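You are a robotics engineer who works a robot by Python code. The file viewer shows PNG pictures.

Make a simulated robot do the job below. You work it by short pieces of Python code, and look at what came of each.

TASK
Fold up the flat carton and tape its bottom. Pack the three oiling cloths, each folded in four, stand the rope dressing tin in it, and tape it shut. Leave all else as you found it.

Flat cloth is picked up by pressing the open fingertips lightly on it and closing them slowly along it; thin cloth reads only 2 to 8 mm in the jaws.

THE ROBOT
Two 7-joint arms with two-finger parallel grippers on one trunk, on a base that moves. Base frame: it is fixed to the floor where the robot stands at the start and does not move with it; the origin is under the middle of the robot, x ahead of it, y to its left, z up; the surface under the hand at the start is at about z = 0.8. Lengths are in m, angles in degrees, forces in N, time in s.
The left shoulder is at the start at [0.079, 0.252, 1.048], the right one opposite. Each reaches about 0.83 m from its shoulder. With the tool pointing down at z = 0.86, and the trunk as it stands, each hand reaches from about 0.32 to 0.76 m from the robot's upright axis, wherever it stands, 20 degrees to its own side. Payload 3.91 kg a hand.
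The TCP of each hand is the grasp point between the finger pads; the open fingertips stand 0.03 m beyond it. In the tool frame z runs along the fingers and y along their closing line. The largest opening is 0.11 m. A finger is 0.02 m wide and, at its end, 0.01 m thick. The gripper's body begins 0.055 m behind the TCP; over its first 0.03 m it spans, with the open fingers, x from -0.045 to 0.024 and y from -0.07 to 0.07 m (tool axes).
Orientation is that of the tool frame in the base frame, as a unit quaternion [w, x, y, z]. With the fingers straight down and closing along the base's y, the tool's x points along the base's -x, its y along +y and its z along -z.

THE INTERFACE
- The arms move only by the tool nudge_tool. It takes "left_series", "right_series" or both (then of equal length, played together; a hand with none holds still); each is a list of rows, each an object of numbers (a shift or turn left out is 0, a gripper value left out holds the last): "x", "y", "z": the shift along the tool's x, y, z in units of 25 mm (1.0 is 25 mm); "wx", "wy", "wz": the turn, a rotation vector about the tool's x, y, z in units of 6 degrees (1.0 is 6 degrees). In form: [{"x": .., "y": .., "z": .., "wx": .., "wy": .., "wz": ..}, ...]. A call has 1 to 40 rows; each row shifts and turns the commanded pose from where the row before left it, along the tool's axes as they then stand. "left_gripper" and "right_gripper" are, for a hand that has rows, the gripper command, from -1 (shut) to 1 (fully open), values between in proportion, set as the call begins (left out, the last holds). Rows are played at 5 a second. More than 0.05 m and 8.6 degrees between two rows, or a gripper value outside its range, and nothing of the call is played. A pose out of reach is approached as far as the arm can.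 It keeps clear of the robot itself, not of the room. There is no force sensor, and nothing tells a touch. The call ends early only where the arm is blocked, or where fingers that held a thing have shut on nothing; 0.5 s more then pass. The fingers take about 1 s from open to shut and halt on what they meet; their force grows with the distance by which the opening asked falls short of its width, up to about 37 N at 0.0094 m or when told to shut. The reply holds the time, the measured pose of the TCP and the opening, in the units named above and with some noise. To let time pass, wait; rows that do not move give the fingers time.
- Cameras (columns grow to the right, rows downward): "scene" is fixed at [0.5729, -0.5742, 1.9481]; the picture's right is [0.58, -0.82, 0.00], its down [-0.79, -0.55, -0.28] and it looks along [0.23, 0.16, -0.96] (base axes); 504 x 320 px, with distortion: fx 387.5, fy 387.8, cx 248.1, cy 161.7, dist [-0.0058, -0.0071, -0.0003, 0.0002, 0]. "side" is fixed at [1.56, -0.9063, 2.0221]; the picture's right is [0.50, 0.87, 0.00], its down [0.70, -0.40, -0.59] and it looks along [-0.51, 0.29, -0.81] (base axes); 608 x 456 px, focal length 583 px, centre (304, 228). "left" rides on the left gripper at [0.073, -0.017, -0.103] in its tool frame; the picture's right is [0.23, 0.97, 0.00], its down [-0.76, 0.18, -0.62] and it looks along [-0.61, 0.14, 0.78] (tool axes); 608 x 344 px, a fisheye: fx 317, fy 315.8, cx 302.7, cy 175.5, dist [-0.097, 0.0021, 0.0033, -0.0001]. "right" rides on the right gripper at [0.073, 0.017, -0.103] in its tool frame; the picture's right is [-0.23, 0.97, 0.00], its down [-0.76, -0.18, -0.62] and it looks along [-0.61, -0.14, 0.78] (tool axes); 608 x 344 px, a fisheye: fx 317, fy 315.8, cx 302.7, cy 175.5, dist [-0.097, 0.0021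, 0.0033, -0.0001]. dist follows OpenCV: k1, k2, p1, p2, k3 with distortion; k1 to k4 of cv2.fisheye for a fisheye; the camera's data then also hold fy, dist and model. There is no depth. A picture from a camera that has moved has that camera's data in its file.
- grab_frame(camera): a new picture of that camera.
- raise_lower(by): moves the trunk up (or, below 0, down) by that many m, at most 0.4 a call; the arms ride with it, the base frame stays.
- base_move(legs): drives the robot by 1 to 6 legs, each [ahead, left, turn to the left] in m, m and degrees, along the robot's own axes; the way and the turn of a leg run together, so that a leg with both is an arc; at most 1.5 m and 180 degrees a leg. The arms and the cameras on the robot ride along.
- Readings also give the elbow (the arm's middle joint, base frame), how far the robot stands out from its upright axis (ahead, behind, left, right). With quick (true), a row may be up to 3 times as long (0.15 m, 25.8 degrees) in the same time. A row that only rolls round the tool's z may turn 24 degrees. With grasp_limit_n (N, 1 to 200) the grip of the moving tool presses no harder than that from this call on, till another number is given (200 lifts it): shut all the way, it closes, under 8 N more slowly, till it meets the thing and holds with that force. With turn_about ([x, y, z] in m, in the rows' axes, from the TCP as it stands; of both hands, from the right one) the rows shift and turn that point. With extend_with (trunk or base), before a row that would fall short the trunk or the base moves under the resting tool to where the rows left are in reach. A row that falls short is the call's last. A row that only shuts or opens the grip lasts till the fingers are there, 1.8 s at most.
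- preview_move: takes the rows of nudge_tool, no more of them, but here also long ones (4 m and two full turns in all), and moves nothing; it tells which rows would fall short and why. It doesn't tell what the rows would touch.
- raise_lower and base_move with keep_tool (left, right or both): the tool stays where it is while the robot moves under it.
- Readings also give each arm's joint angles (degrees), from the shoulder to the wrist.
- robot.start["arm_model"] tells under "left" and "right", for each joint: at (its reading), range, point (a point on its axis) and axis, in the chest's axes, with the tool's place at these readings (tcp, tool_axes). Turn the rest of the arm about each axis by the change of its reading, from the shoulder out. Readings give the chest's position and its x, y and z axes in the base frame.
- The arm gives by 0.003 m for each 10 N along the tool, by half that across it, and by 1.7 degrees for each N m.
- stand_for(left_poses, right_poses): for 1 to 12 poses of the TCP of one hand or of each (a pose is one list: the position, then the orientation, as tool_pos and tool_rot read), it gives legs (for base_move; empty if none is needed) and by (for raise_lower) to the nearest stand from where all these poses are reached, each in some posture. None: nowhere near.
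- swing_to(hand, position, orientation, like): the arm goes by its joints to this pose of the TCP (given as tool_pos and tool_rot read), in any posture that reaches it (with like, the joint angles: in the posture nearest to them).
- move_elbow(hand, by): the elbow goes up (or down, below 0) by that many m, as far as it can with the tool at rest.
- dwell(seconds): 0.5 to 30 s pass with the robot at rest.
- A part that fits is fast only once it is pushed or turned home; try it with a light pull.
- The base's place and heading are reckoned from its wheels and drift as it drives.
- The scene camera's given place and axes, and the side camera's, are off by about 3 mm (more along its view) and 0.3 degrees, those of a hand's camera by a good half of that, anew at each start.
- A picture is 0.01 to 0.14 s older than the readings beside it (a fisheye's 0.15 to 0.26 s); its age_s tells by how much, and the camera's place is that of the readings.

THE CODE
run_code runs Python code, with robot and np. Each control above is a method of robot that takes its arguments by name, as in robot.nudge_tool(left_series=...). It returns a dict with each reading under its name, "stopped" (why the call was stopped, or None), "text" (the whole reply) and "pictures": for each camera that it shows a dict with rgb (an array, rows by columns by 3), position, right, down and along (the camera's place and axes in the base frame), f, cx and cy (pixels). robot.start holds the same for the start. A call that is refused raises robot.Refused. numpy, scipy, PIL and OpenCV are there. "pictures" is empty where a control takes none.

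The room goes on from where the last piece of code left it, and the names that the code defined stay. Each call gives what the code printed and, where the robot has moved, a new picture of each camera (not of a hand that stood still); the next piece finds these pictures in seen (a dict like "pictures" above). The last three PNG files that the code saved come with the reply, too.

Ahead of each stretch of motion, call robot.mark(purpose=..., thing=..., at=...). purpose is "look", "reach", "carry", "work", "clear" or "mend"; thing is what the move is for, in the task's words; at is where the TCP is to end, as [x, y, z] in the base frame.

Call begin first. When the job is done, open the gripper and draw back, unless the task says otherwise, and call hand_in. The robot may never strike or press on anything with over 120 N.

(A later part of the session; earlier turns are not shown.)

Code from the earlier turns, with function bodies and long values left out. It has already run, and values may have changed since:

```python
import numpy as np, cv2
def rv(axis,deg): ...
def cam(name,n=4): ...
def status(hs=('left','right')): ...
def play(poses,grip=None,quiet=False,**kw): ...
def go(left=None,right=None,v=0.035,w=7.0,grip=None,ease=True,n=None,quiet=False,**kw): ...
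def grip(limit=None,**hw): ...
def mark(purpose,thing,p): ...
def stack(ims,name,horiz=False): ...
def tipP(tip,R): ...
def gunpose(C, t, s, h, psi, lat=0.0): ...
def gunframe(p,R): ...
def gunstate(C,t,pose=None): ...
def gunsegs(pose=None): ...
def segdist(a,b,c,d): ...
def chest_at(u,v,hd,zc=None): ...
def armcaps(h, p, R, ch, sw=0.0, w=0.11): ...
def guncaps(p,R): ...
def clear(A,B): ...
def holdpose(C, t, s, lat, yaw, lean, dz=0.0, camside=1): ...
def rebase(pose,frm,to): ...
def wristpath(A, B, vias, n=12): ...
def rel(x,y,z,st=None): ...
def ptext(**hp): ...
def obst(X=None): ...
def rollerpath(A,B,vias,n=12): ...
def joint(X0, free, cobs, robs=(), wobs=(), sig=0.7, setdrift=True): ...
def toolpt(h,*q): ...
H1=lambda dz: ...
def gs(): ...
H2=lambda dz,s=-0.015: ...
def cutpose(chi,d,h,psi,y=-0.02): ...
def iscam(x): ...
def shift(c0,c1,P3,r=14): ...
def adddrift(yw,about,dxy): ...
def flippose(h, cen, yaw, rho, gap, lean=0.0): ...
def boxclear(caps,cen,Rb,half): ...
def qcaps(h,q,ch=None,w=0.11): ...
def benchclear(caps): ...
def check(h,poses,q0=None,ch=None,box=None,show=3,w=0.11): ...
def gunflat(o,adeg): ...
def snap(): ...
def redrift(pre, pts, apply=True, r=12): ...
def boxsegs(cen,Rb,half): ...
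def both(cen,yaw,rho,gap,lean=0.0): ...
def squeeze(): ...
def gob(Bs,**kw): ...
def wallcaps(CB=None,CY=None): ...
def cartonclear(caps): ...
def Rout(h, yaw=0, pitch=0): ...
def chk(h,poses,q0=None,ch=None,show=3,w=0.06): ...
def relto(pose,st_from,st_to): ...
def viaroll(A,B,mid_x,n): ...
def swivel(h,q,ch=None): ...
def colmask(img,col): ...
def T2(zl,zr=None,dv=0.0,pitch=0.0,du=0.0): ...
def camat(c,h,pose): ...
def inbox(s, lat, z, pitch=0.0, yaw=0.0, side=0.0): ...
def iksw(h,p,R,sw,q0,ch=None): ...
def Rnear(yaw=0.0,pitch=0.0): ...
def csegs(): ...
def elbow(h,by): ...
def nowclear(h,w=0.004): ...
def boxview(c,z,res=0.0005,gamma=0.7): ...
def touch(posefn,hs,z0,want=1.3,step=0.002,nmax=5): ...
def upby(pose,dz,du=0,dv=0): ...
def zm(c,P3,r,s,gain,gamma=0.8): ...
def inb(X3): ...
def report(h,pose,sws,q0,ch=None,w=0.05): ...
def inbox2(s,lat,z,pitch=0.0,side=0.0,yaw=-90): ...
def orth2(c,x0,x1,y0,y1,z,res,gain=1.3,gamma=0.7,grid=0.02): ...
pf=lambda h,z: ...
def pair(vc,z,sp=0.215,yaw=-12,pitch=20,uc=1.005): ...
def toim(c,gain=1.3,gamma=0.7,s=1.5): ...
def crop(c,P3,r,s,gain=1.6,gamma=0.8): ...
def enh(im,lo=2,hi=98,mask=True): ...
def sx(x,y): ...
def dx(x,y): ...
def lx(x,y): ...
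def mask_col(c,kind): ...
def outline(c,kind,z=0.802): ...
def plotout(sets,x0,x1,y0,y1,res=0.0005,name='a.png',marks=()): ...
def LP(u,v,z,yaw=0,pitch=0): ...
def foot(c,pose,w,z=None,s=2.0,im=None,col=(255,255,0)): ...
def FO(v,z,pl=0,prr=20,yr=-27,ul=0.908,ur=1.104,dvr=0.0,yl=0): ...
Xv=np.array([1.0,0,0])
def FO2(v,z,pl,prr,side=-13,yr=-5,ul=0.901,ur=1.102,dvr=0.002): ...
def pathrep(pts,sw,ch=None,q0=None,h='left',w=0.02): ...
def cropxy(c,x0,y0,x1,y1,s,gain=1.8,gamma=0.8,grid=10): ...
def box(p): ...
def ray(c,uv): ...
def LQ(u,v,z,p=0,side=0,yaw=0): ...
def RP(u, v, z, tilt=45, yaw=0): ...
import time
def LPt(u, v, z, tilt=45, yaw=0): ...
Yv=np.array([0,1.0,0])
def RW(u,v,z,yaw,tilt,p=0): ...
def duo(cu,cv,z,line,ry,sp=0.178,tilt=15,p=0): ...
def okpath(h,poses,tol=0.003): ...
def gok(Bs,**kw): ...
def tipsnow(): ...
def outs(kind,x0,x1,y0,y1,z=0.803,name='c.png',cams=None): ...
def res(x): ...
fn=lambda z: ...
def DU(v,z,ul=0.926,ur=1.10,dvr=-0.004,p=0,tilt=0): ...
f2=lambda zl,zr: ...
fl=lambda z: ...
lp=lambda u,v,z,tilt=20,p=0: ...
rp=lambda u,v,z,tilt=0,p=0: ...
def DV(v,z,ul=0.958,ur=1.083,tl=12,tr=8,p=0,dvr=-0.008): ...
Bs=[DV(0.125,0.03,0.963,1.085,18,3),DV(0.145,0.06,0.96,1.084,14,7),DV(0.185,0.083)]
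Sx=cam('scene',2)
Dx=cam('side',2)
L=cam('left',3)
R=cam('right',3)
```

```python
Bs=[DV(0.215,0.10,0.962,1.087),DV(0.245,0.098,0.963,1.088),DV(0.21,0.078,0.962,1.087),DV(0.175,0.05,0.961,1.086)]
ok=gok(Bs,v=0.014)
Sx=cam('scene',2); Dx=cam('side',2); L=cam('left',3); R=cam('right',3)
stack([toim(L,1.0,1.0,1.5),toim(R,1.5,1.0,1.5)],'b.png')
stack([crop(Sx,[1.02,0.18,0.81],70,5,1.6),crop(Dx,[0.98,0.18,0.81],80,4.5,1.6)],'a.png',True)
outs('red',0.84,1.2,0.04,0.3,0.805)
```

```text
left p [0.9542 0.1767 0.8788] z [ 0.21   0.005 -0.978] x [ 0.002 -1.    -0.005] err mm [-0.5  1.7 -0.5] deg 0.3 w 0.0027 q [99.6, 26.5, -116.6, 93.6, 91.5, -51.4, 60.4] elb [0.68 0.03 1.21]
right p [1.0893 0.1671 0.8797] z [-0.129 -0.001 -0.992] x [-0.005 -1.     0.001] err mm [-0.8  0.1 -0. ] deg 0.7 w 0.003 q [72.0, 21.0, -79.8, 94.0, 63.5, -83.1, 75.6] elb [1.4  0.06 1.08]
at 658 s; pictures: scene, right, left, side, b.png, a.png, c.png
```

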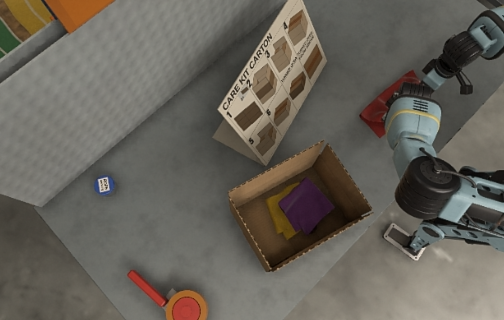

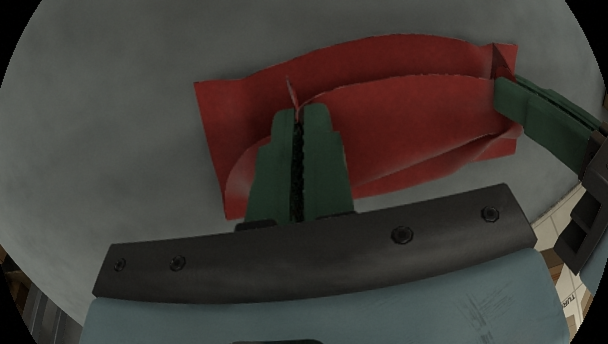

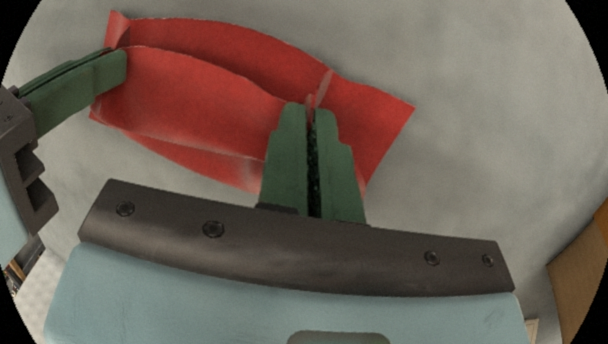

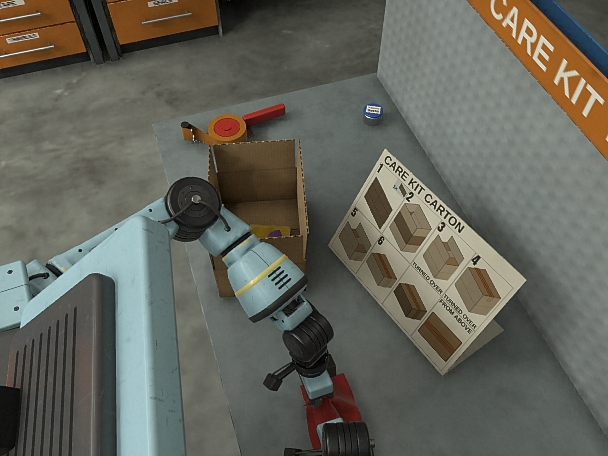

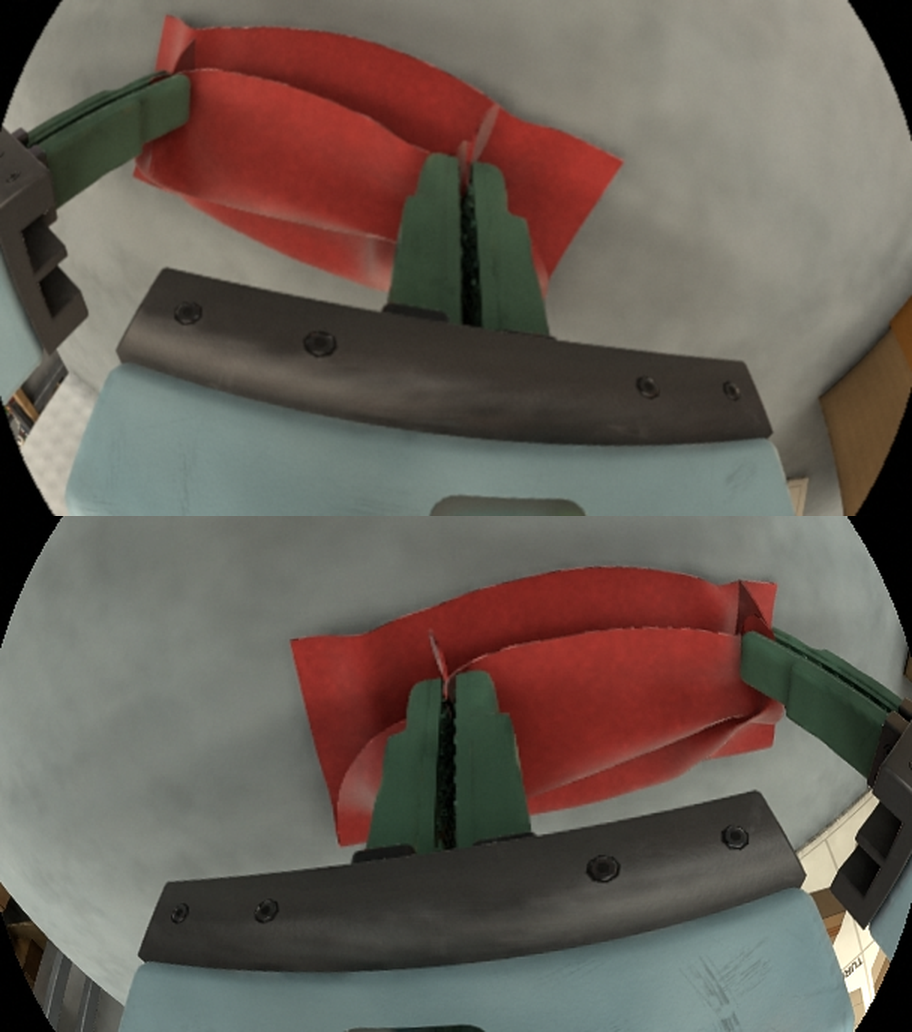

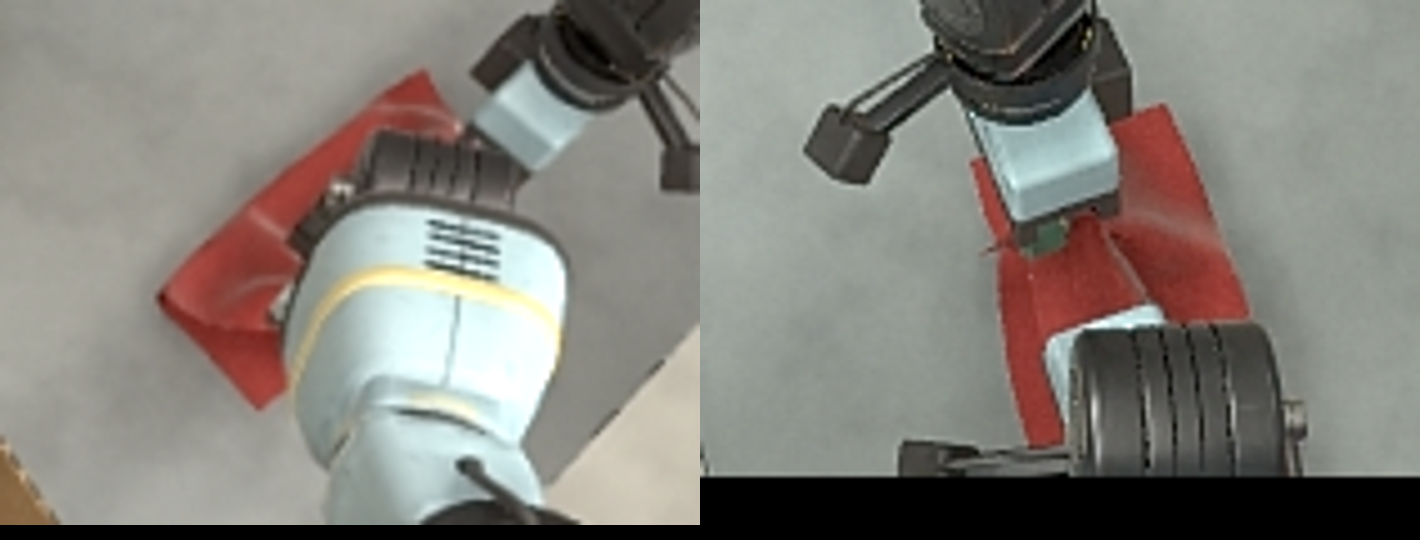

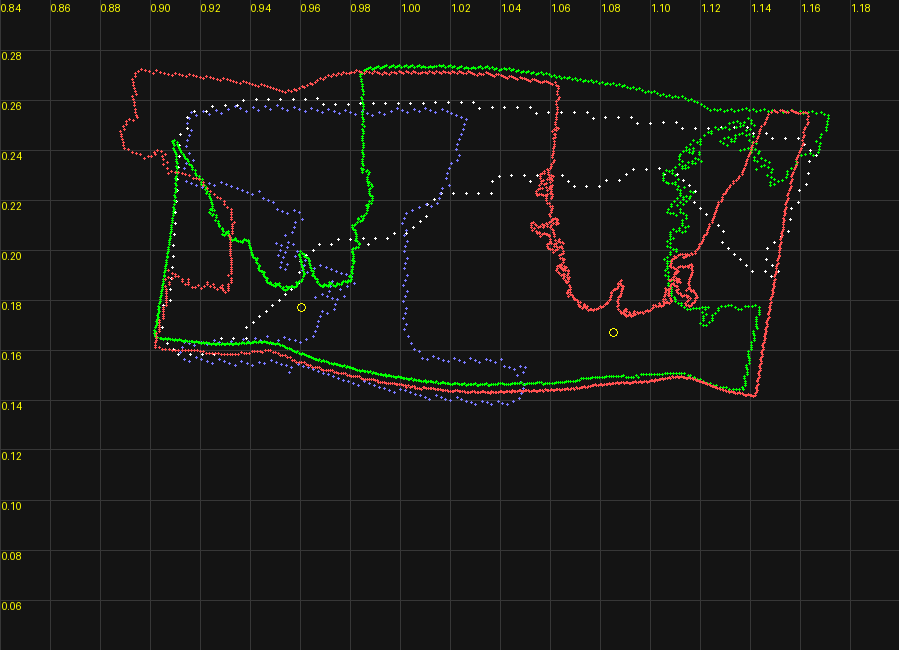

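```python
def DW(vl,vr,z,ul,ur,tl=8,tr=6): return {'left':lp(ul,vl,z,tl),'right':rp(ur,vr,z,tr)}
ok=gok([DW(0.173,0.162,0.028,0.958,1.086,10,7),DW(0.174,0.162,0.0085,0.957,1.086)],v=0.012)
L0p=cam('left',2); R0p=cam('right',2)
stack([toim(L0p,1.0,1.0,1.5),toim(R0p,1.5,1.0,1.5)],'b.png')
```

```text
left p [0.9533 0.1756 0.8382] z [ 0.146 -0.001 -0.989] x [-0.001 -1.     0.   ] err mm [ 0.5  1.6 -0. ] deg 0.4 w 0.0027 q [96.7, 22.6, -119.6, 89.0, 88.7, -50.6, 61.7] elb [0.7  0.04 1.19]
right p [1.0875 0.1622 0.839 ] z [-0.105 -0.    -0.994] x [-0.004 -1.     0.001] err mm [-1.6  0.2  0.7] deg 0.2 w 0.003 q [69.1, 19.2, -82.0, 90.0, 60.1, -80.5, 74.5] elb [1.39 0.06 1.06]
at 659 s; pictures: scene, right, left, side, b.png
```

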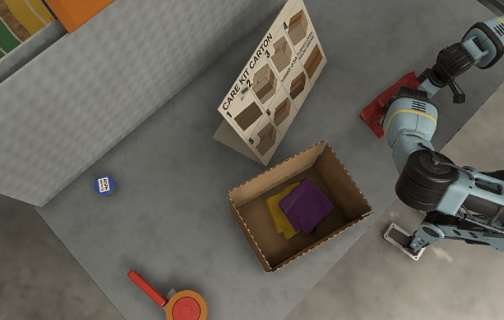

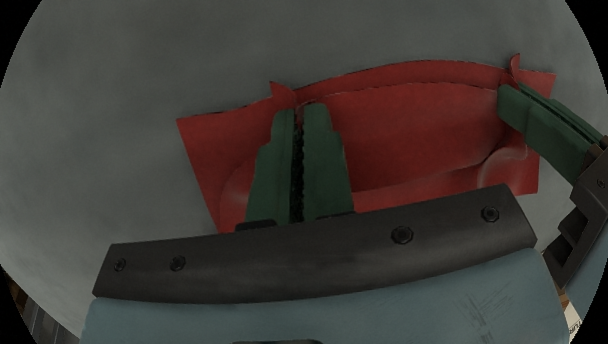

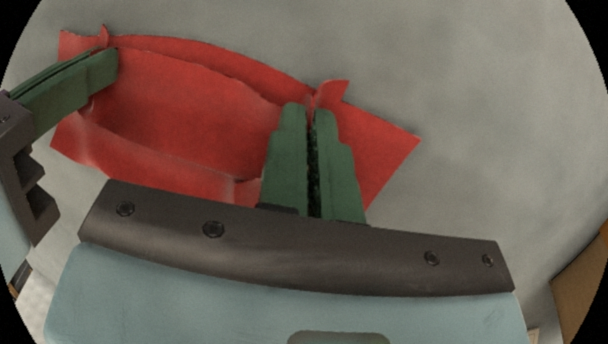

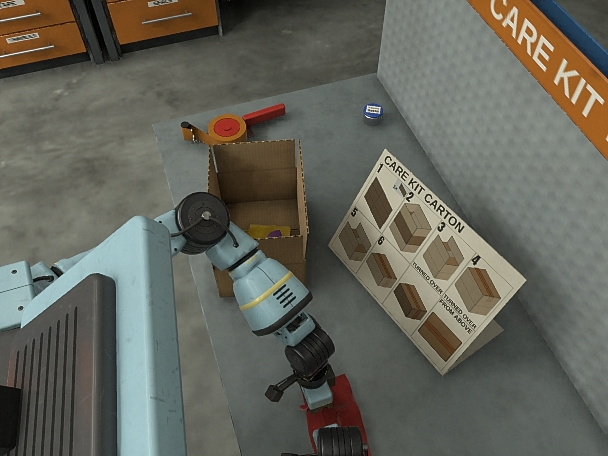

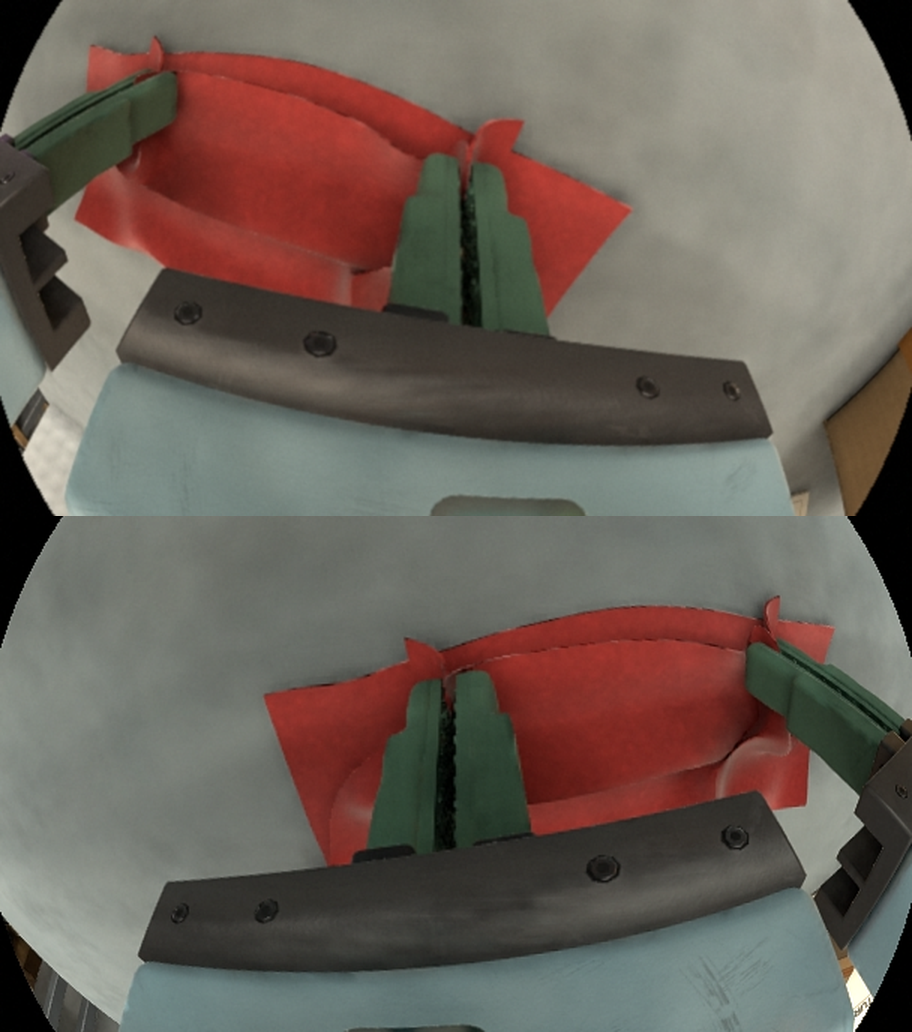

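```python
ok=gok([DW(0.166,0.154,0.014,0.957,1.086),DW(0.157,0.145,0.012,0.957,1.086),DW(0.157,0.145,0.0062,0.957,1.086,6,5)],v=0.008)
Bs=[DW(0.159,0.146,0.0075,0.950,1.093,6,5),DW(0.161,0.147,0.0083,0.943,1.10,6,5),DW(0.163,0.148,0.0083,0.936,1.107,6,5)]
play({h:[b[h] for b in Bs] for h in ('left','right')},grip={'left':0.045,'right':0.045},grasp_limit_n=200)
L0p=cam('left',2); R0p=cam('right',2)
stack([toim(L0p,1.0,1.0,1.5),toim(R0p,1.5,1.0,1.5)],'b.png')
```

```text
left p [0.9547 0.1588 0.8373] z [ 0.112  0.002 -0.994] x [-0.001 -1.    -0.002] err mm [0.9 1.8 1.3] deg 0.4 w 0.0027 q [97.3, 22.5, -120.8, 92.7, 85.3, -51.6, 67.0] elb [0.7  0.04 1.19]
right p [1.0874 0.1449 0.8368] z [-0.087  0.003 -0.996] x [-0.002 -1.    -0.003] err mm [-1.2 -0.1  0.7] deg 0.2 w 0.003 q [69.3, 19.6, -84.1, 93.0, 59.4, -81.1, 77.8] elb [1.4  0.06 1.06]
left p [0.9328 0.1648 0.8395] z [ 0.109  0.005 -0.994] x [ 0.007 -1.    -0.005] err mm [-0.   1.8  1.4] deg 0.5 w 0.0445 q [98.1, 24.8, -121.8, 92.5, 86.5, -51.0, 64.4] elb [0.69 0.03 1.2 ]
right p [1.1096 0.1484 0.8385] z [-0.083 -0.003 -0.997] x [-0.002 -1.     0.003] err mm [-0.1  0.4  0.3] deg 0.3 w 0.0448 q [69.0, 22.9, -83.5, 94.8, 60.0, -81.0, 76.3] elb [1.42 0.05 1.07]
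at 662 s; pictures: scene, right, left, side, b.png
```

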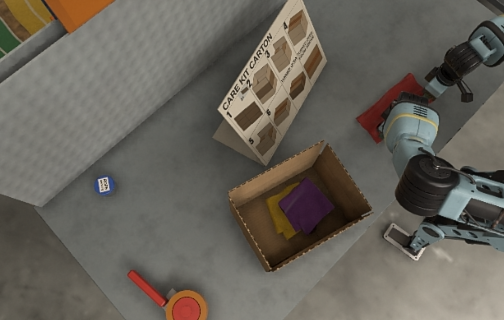

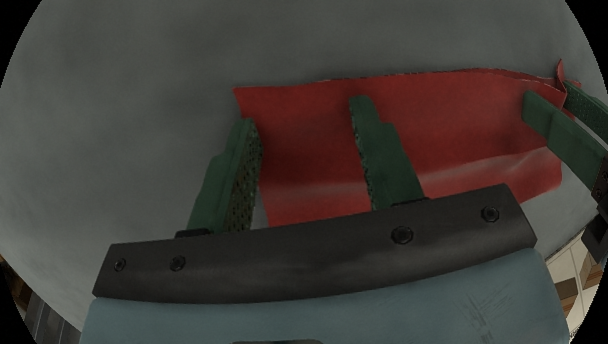

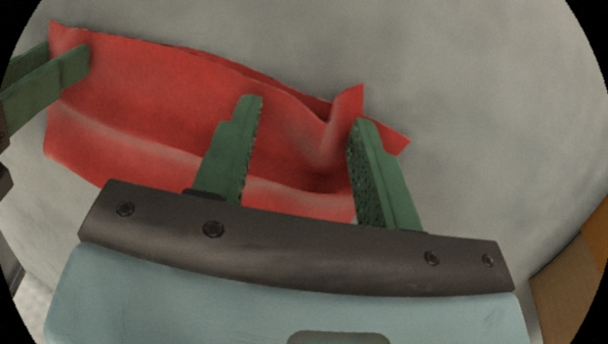

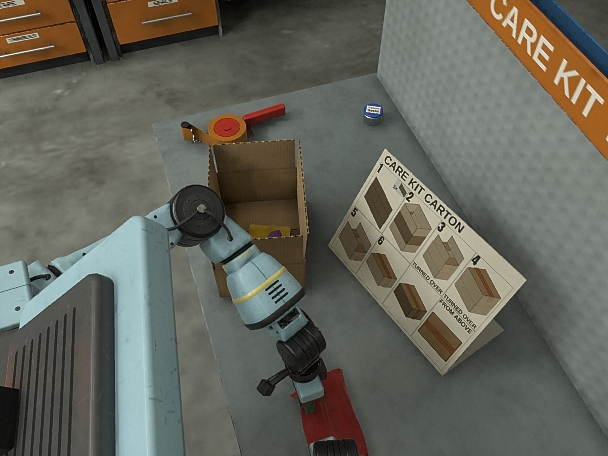

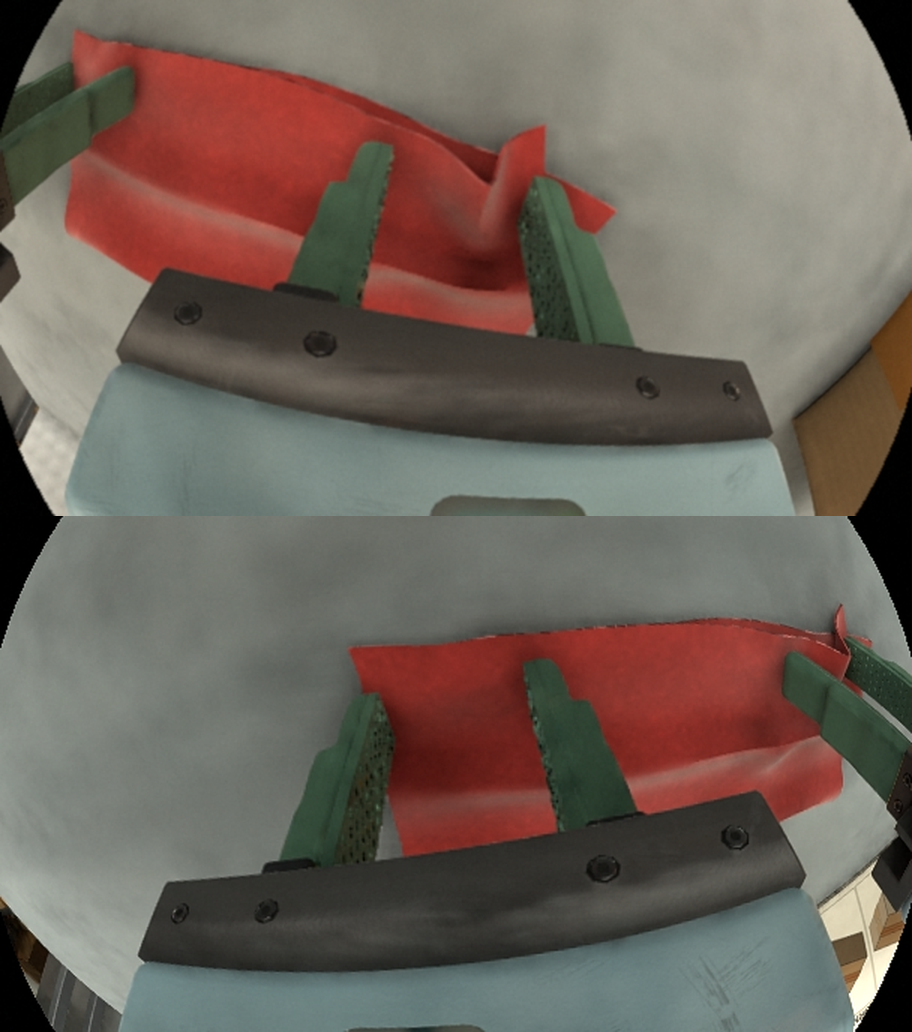

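```python
mark('work','red oiling cloth',lp(0.912,0.166,0.009,6)[0])
Bs=[{'left':lp(0.936-0.004*i,0.163+0.0005*i,0.009,6),'right':rp(1.107,0.148,0.0062,5)} for i in range(0,7)]
play({h:[b[h] for b in Bs] for h in ('left','right')})
L0p=cam('left',2)
mark('clear','red oiling cloth',[1.0,0.2,0.9])
A={'left':lp(0.912,0.166,0.04,4),'right':rp(1.11,0.148,0.04,4)}
B={'left':LP(0.985,0.19,0.075,-4),'right':RW(1.27,0.14,0.15,-30,0,8)}
ok=gok([A,B],v=0.03,grip={'left':0.07})
Sx=cam('scene',2); Dx=cam('side',2); L=cam('left',3)
stack([toim(L0p,1.0,1.0,1.5),toim(L,1.0,1.0,1.5)],'b.png')
stack([crop(Sx,[1.02,0.18,0.81],70,5,1.6),crop(Dx,[0.98,0.18,0.81],80,4.5,1.6)],'a.png',True)
outs('red',0.84,1.2,0.04,0.3,0.805,cams=(Sx,Dx,L,None))
```

```text
left p [0.9091 0.1677 0.839 ] z [ 0.11   0.004 -0.994] x [ 0.005 -1.    -0.003] err mm [0.2 1.7 0.2] deg 0.5 w 0.0445 q [98.0, 28.0, -121.7, 92.6, 87.0, -50.9, 60.9] elb [0.68 0.02 1.2 ]
right p [1.109  0.1482 0.838 ] z [-0.081  0.    -0.997] x [-0.002 -1.    -0.   ] err mm [-0.6  0.2  1.9] deg 0.4 w 0.0448 q [69.0, 22.8, -83.6, 94.7, 59.9, -81.0, 76.4] elb [1.42 0.05 1.07]
left p [0.9844 0.1919 0.9052] z [ 0.01  -0.001 -1.   ] x [-0.066 -0.998  0.   ] err mm [-0.6  1.9  0.2] deg 0.6 w 0.0703 q [103.9, 15.7, -117.1, 87.9, 92.7, -62.8, 62.3] elb [0.74 0.05 1.23]
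right p [1.2686 0.1354 0.9806] z [ 0.005  0.139 -0.99 ] x [ 0.866 -0.496 -0.065] err mm [-1.4 -0.4  0.9] deg 0.3 w 0.0448 q [85.4, 52.2, -83.7, 125.8, 69.3, -88.7, 18.1] elb [1.56 0.02 1.17]
at 666 s; pictures: scene, right, left, side, b.png, a.png, c.png
```

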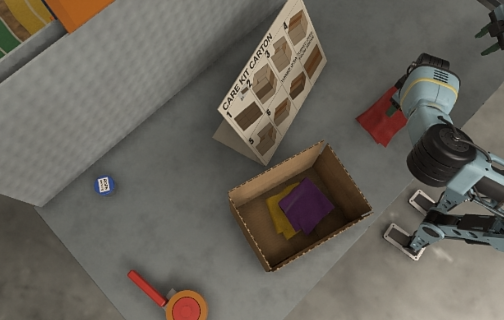

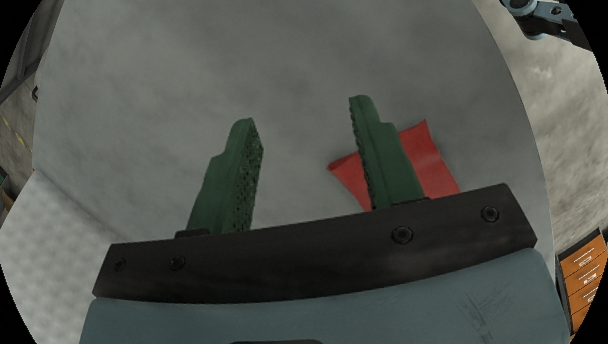

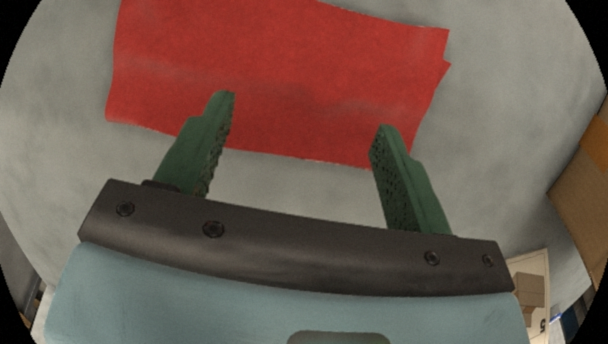

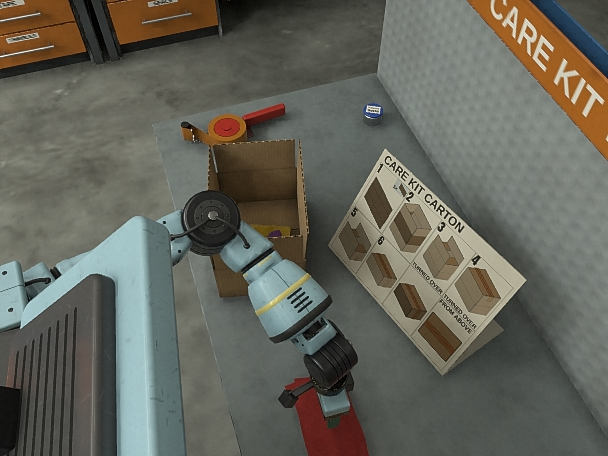

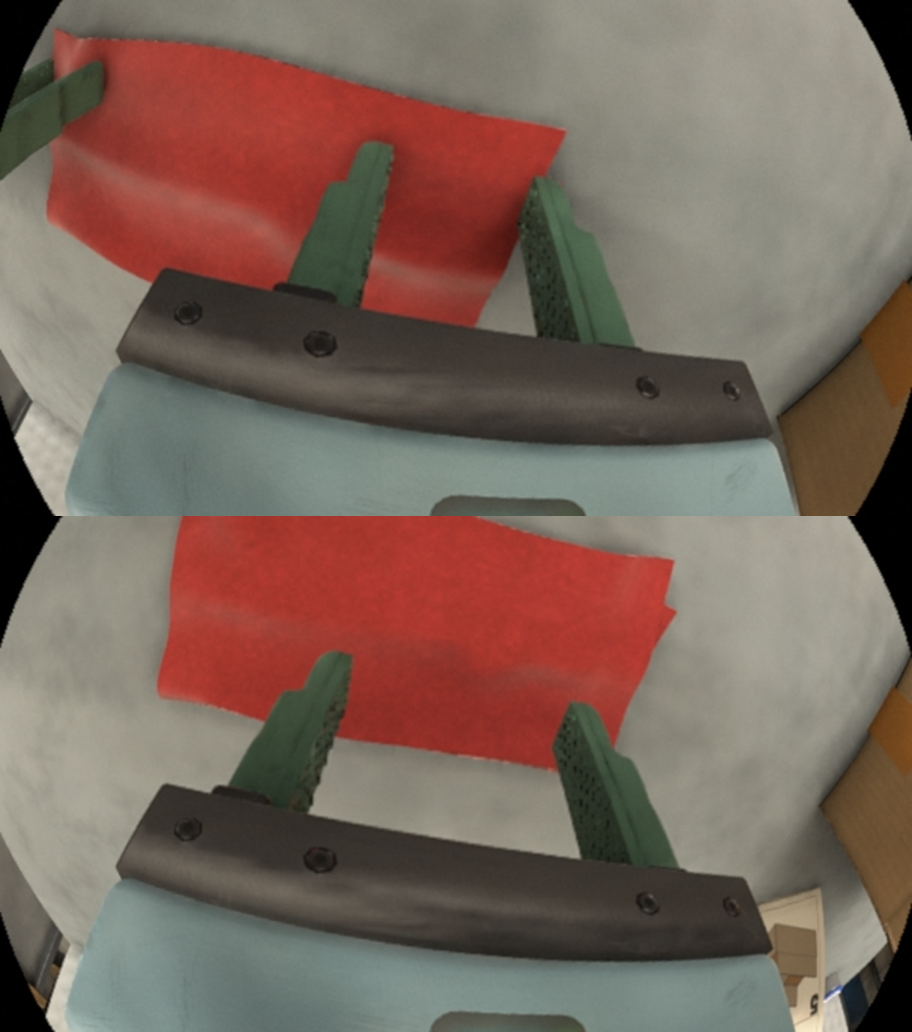

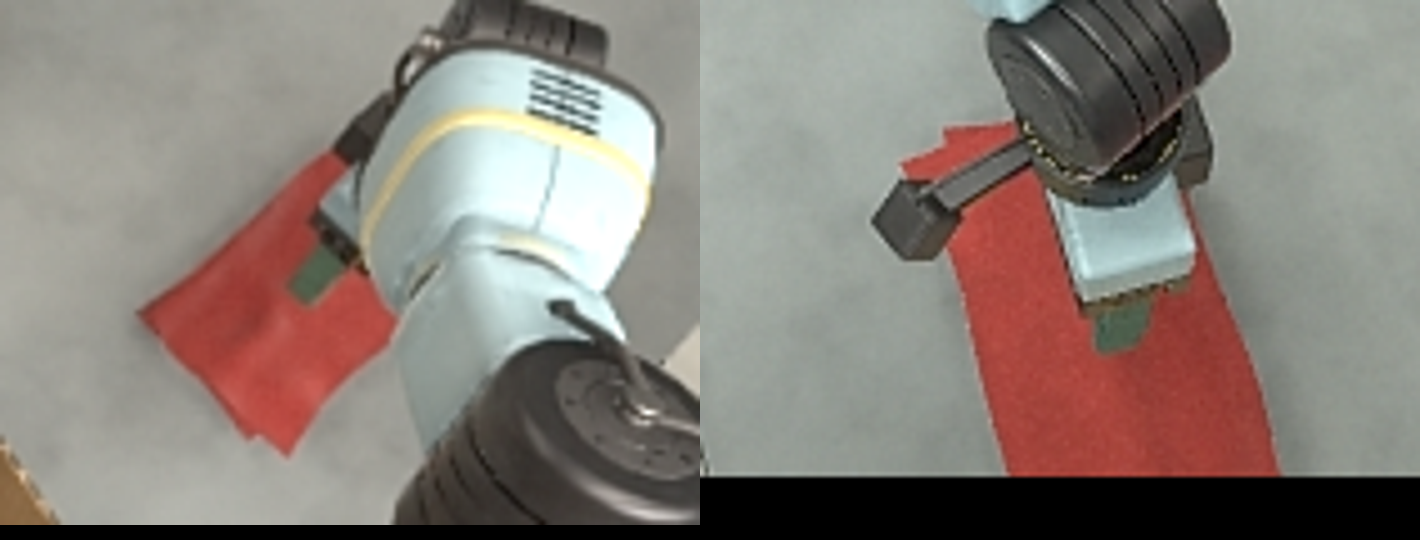

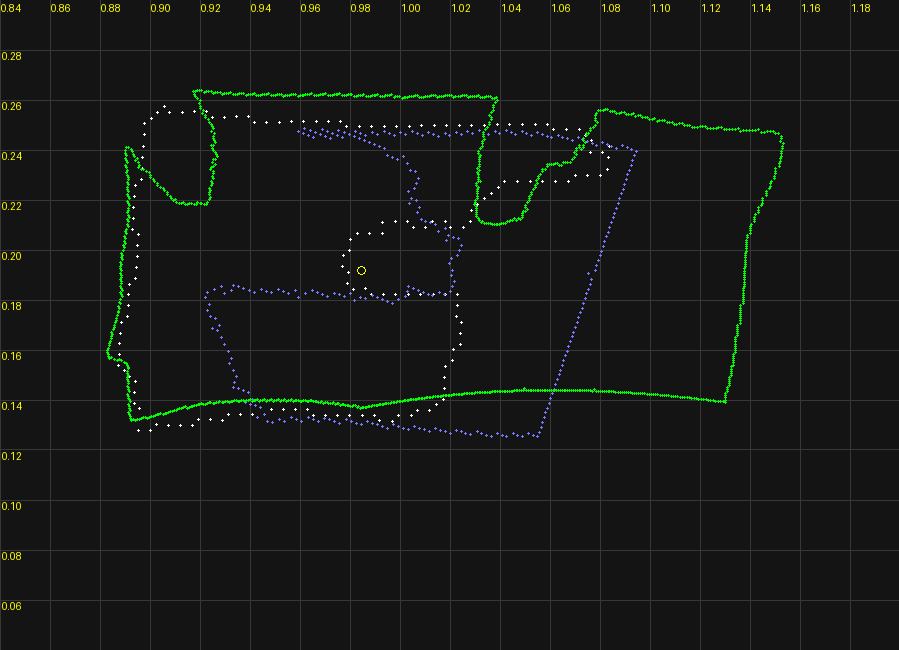

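```python
fn=lambda z: LP(1.014,0.198,z,-3.5,0.3)
mark('reach','red oiling cloth',fn(0.003)[0])
go(left=[fn(0.03),fn(0.008)],v=0.02,quiet=True)
go(left=[fn(0.003)],n=1)
L0p=cam('left',3)
grip(7.8,left=0.0)
grip(200,left=0.0)
L=cam('left',3); Dx=cam('side',2); Sx=cam('scene',2)
stack([toim(L0p,1.0,1.0,1.5),toim(L,1.0,1.0,1.5)],'b.png')
outs('red',0.84,1.2,0.04,0.3,0.806,cams=(Sx,Dx,L,L0p))
```

```text
left p [1.0142 0.2    0.8364] z [-0.003 -0.    -1.   ] x [-0.057 -0.998  0.   ] err mm [0.  2.  3.4] deg 0.3 w 0.0703 q [95.6, 7.5, -118.9, 75.3, 90.3, -59.6, 61.3] elb [0.79 0.06 1.18]
left p [1.0142 0.2008 0.8365] z [ 0.001  0.007 -1.   ] x [-0.053 -0.999 -0.007] err mm [-0.   2.8  3.5] deg 0.7 w 0.0038 q [95.9, 7.3, -120.0, 75.4, 90.7, -58.4, 61.6] elb [0.79 0.06 1.19]
left p [1.0142 0.2008 0.8365] z [ 0.001  0.007 -1.   ] x [-0.053 -0.999 -0.007] err mm [0.1 2.8 3.5] deg 0.7 w 0.0038 q [95.9, 7.3, -120.0, 75.4, 90.7, -58.4, 61.6] elb [0.79 0.06 1.19]
at 673 s; pictures: scene, left, side, b.png, c.png
```

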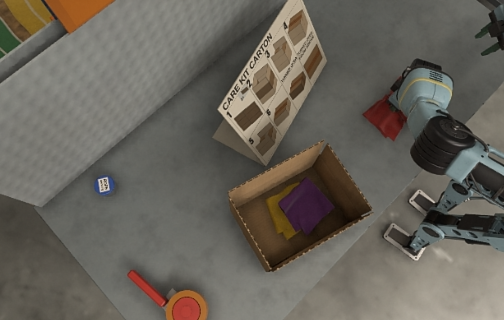

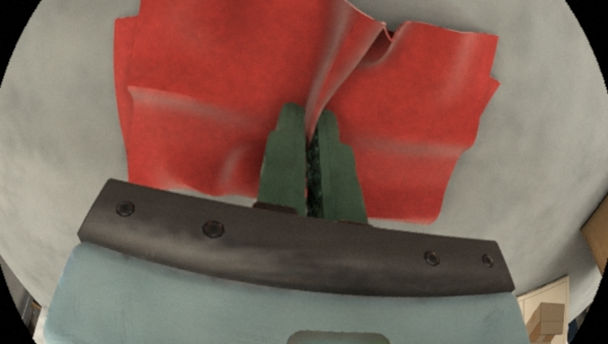

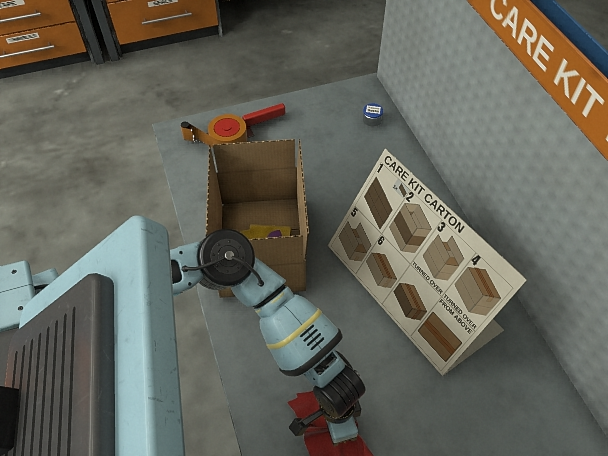

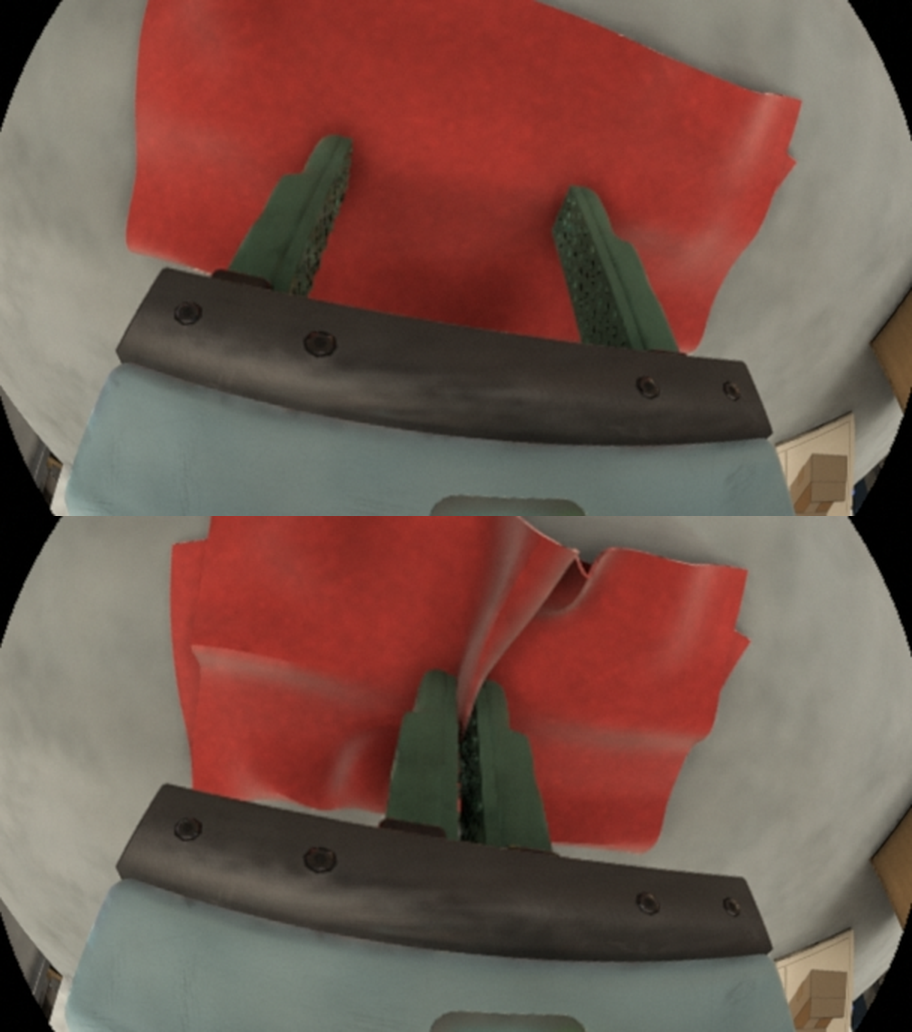

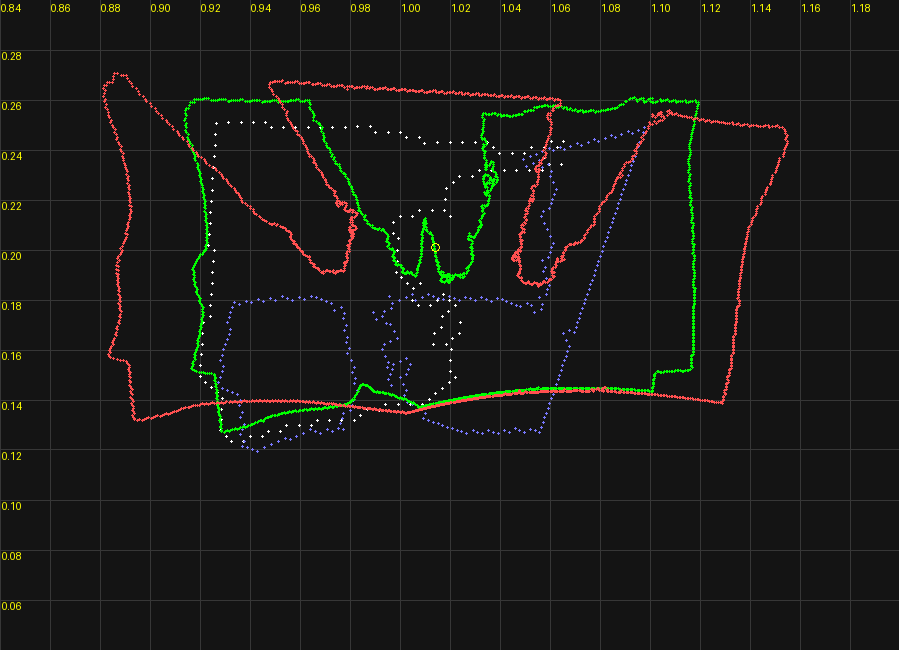

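```python
mark('carry','red oiling cloth',inbox(-0.04,0.012,0.07,10,0,-2)[0])
go(left=[fn(0.05)],v=0.012)
L=cam('left',3); Dx=cam('side',3); Sx=cam('scene',3); R=cam('right',3)
stack([toim(L,1.0,1.0,1.6),toim(R,1.5,1.0,1.6)],'b.png')
stack([crop(Sx,[1.0,0.19,0.82],70,5,1.6),crop(Dx,[0.98,0.19,0.82],80,4.5,1.6)],'a.png',True)
```

```text
left p [1.0143 0.1995 0.8799] z [ 0.001  0.004 -1.   ] x [-0.055 -0.999 -0.004] err mm [ 0.1  1.5 -0.1] deg 0.6 w 0.0038 q [100.2, 9.6, -117.4, 80.7, 92.1, -62.1, 63.0] elb [0.78 0.06 1.21]
at 675 s; pictures: scene, left, side, b.png, a.png
```

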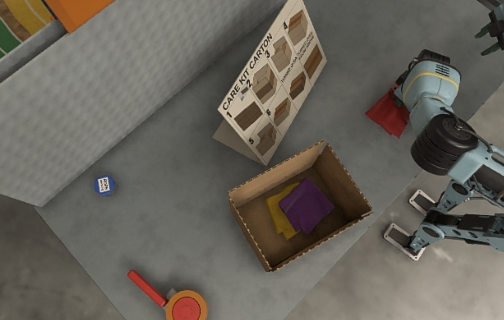

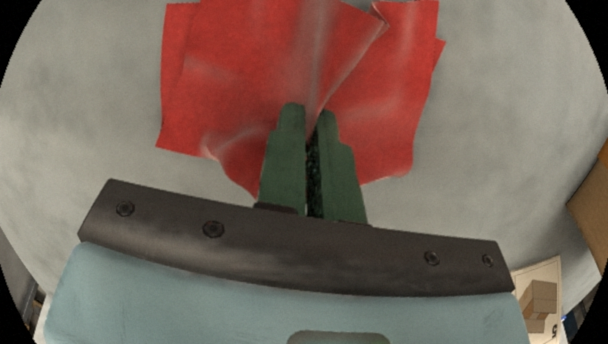

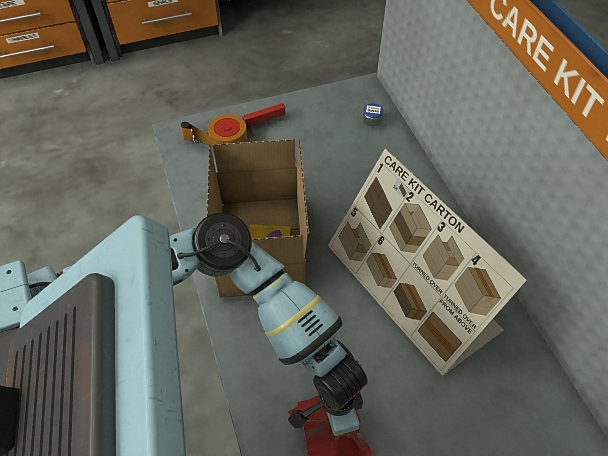

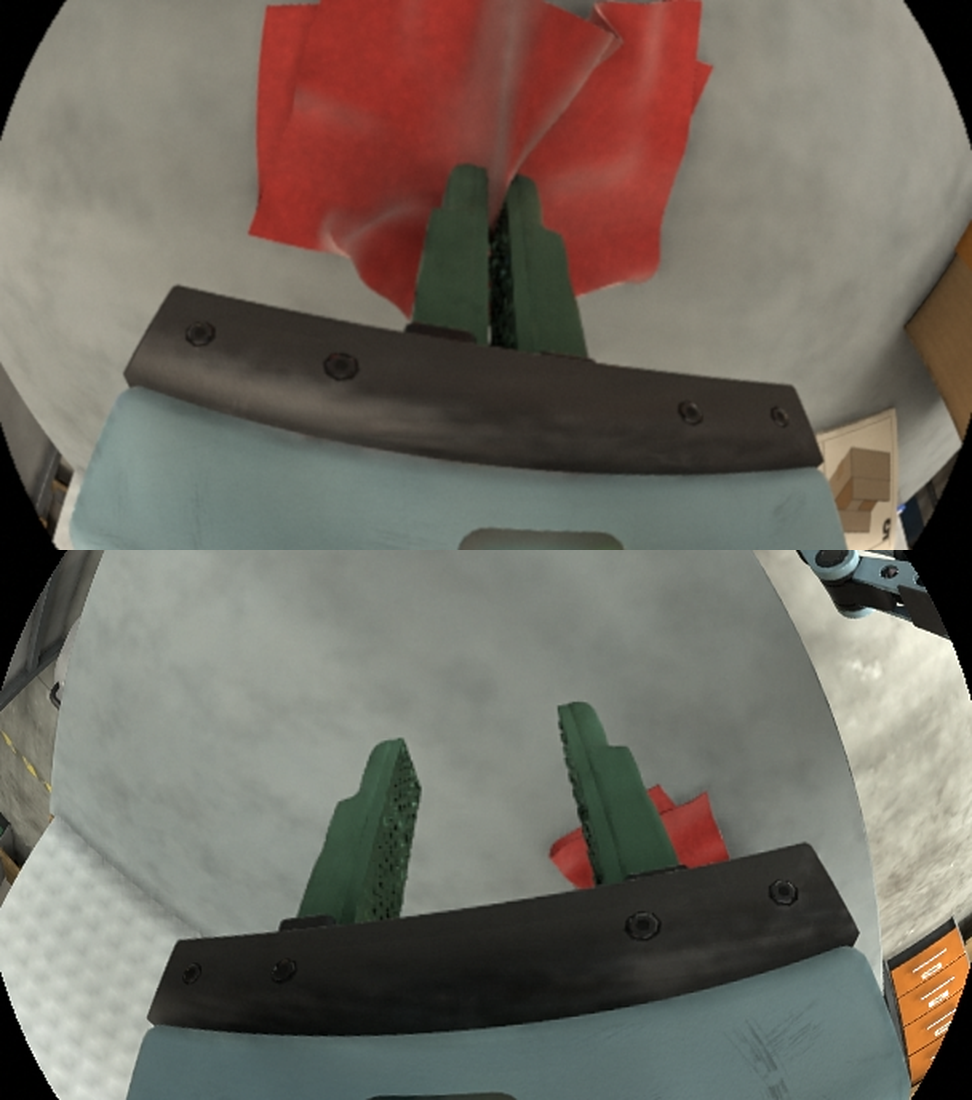

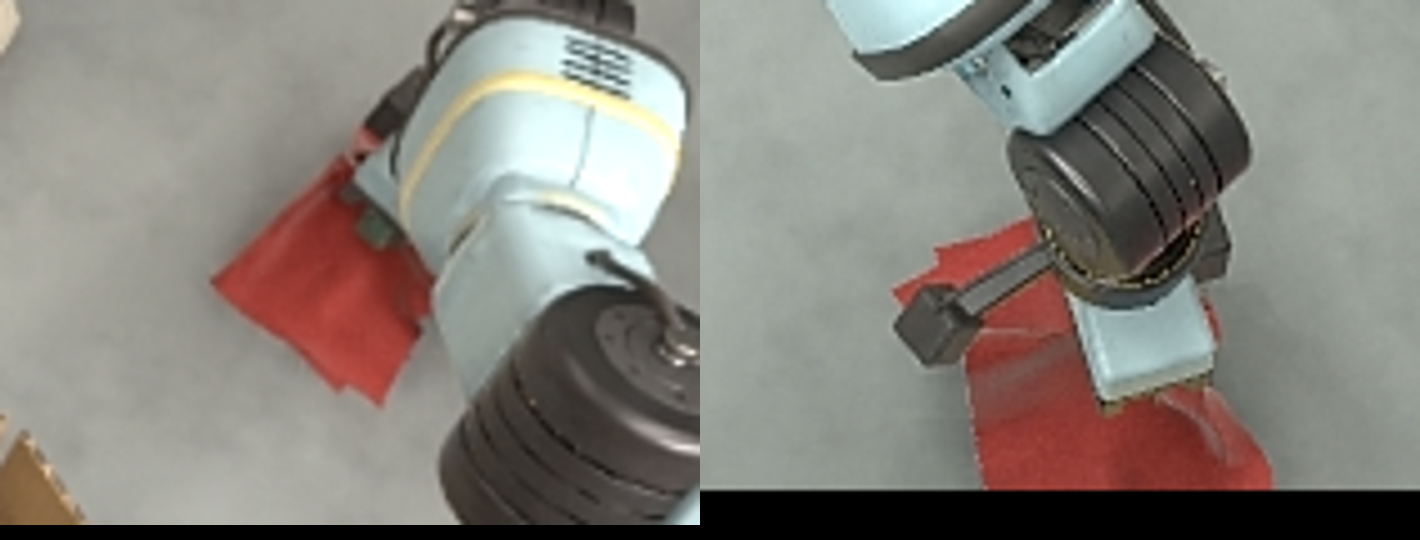

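```python
go(left=[fn(0.11),LP(0.99,0.19,0.175,-6)],v=0.022)
time.sleep(1.2)
L=cam('left',2); Dx=cam('side',2); Sx=cam('scene',2); R=cam('right',2)
stack([toim(L,1.0,1.0,1.6),toim(R,1.5,1.0,1.6)],'b.png')
stack([crop(Sx,[0.99,0.19,0.9],70,5,1.6),crop(Dx,[0.98,0.19,0.9],80,4.5,1.6)],'a.png',True)
pts=[(0.24,0.012,0.375,-3,0,-12),(0.09,0.012,0.372,-8,0,-15),(0.085,0.012,0.27,-14,0,-10),(0.095,0.012,0.18,-22,0,-4)]
pl_=[(0.075,0.012,0.148,-16,0,-3),(0.045,0.012,0.13,-8,0,-3),(0.015,0.012,0.11,0,0,-2),(-0.014,0.012,0.087,7,0,-2),(-0.03,0.012,0.074,10,0,-2)]
pathrep(pts,5); pathrep(pl_,18)
```

```text
left p [0.9894 0.1919 1.0047] z [ 0.006  0.    -1.   ] x [-0.101 -0.995 -0.001] err mm [-0.6  1.9 -0.3] deg 0.4 w 0.0038 q [113.6, 17.7, -112.3, 92.7, 100.3, -70.7, 60.4] elb [0.73 0.05 1.29]
(0.24, 0.012, 0.375, -3, 0, -12) [ 140   62 -108  114  108  -85   31] e0.000 sw5 [(0.283, 'N'), (0.264, 'N'), (0.308, 'R'), (0.214, 'R'), (0.259, 'N')]
(0.09, 0.012, 0.372, -8, 0, -15) [ 148   68 -125   91  114  -83   -1] e0.000 sw4 [(0.284, 'N'), (0.259, 'N'), (0.291, 'N'), (0.215, 'N'), (0.229, 'N')]
(0.085, 0.012, 0.27, -14, 0, -10) [ 123   70 -109   87  112  -81   -6] e0.000 sw4 [(0.21, 'N'), (0.173, 'N'), (0.195, 'N'), (0.119, 'F'), (0.136, 'N')]
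(0.095, 0.012, 0.18, -22, 0, -4) [ 98  66 -94  78 112 -82 -11] e0.000 sw5 [(0.135, 'N'), (0.09, 'N'), (0.116, 'N'), (0.04, 'R'), (0.056, 'N')]
(0.075, 0.012, 0.148, -16, 0, -3) [ 110   63 -117   77  116  -72  -14] e0.000 sw17 [(0.136, 'N'), (0.084, 'N'), (0.097, 'F'), (0.019, 'R'), (0.032, 'N')]
(0.045, 0.012, 0.13, -8, 0, -3) [ 108   62 -115   76  107  -69  -11] e0.000 sw18 [(0.128, 'N'), (0.075, 'N'), (0.089, 'F'), (0.02, 'R'), (0.02, 'N')]
(0.015, 0.012, 0.11, 0, 0, -2) [ 104   61 -113   74   97  -68   -8] e0.000 sw18 [(0.113, 'N'), (0.059, 'N'), (0.073, 'F'), (0.031, 'R'), (0.011, 'N')]
(-0.014, 0.012, 0.087, 7, 0, -2) [  99   60 -110   72   88  -65   -6] e0.000 sw17 [(0.095, 'N'), (0.038, 'N'), (0.057, 'F'), (0.038, 'F'), (0.01, 'N')]
(-0.03, 0.012, 0.074, 10, 0, -2) [  96   60 -108   69   85  -64   -6] e0.000 sw17 [(0.083, 'N'), (0.026, 'N'), (0.049, 'F'), (0.037, 'L'), (0.01, 'N')]
at 678 s; pictures: scene, left, side, b.png, a.png
```

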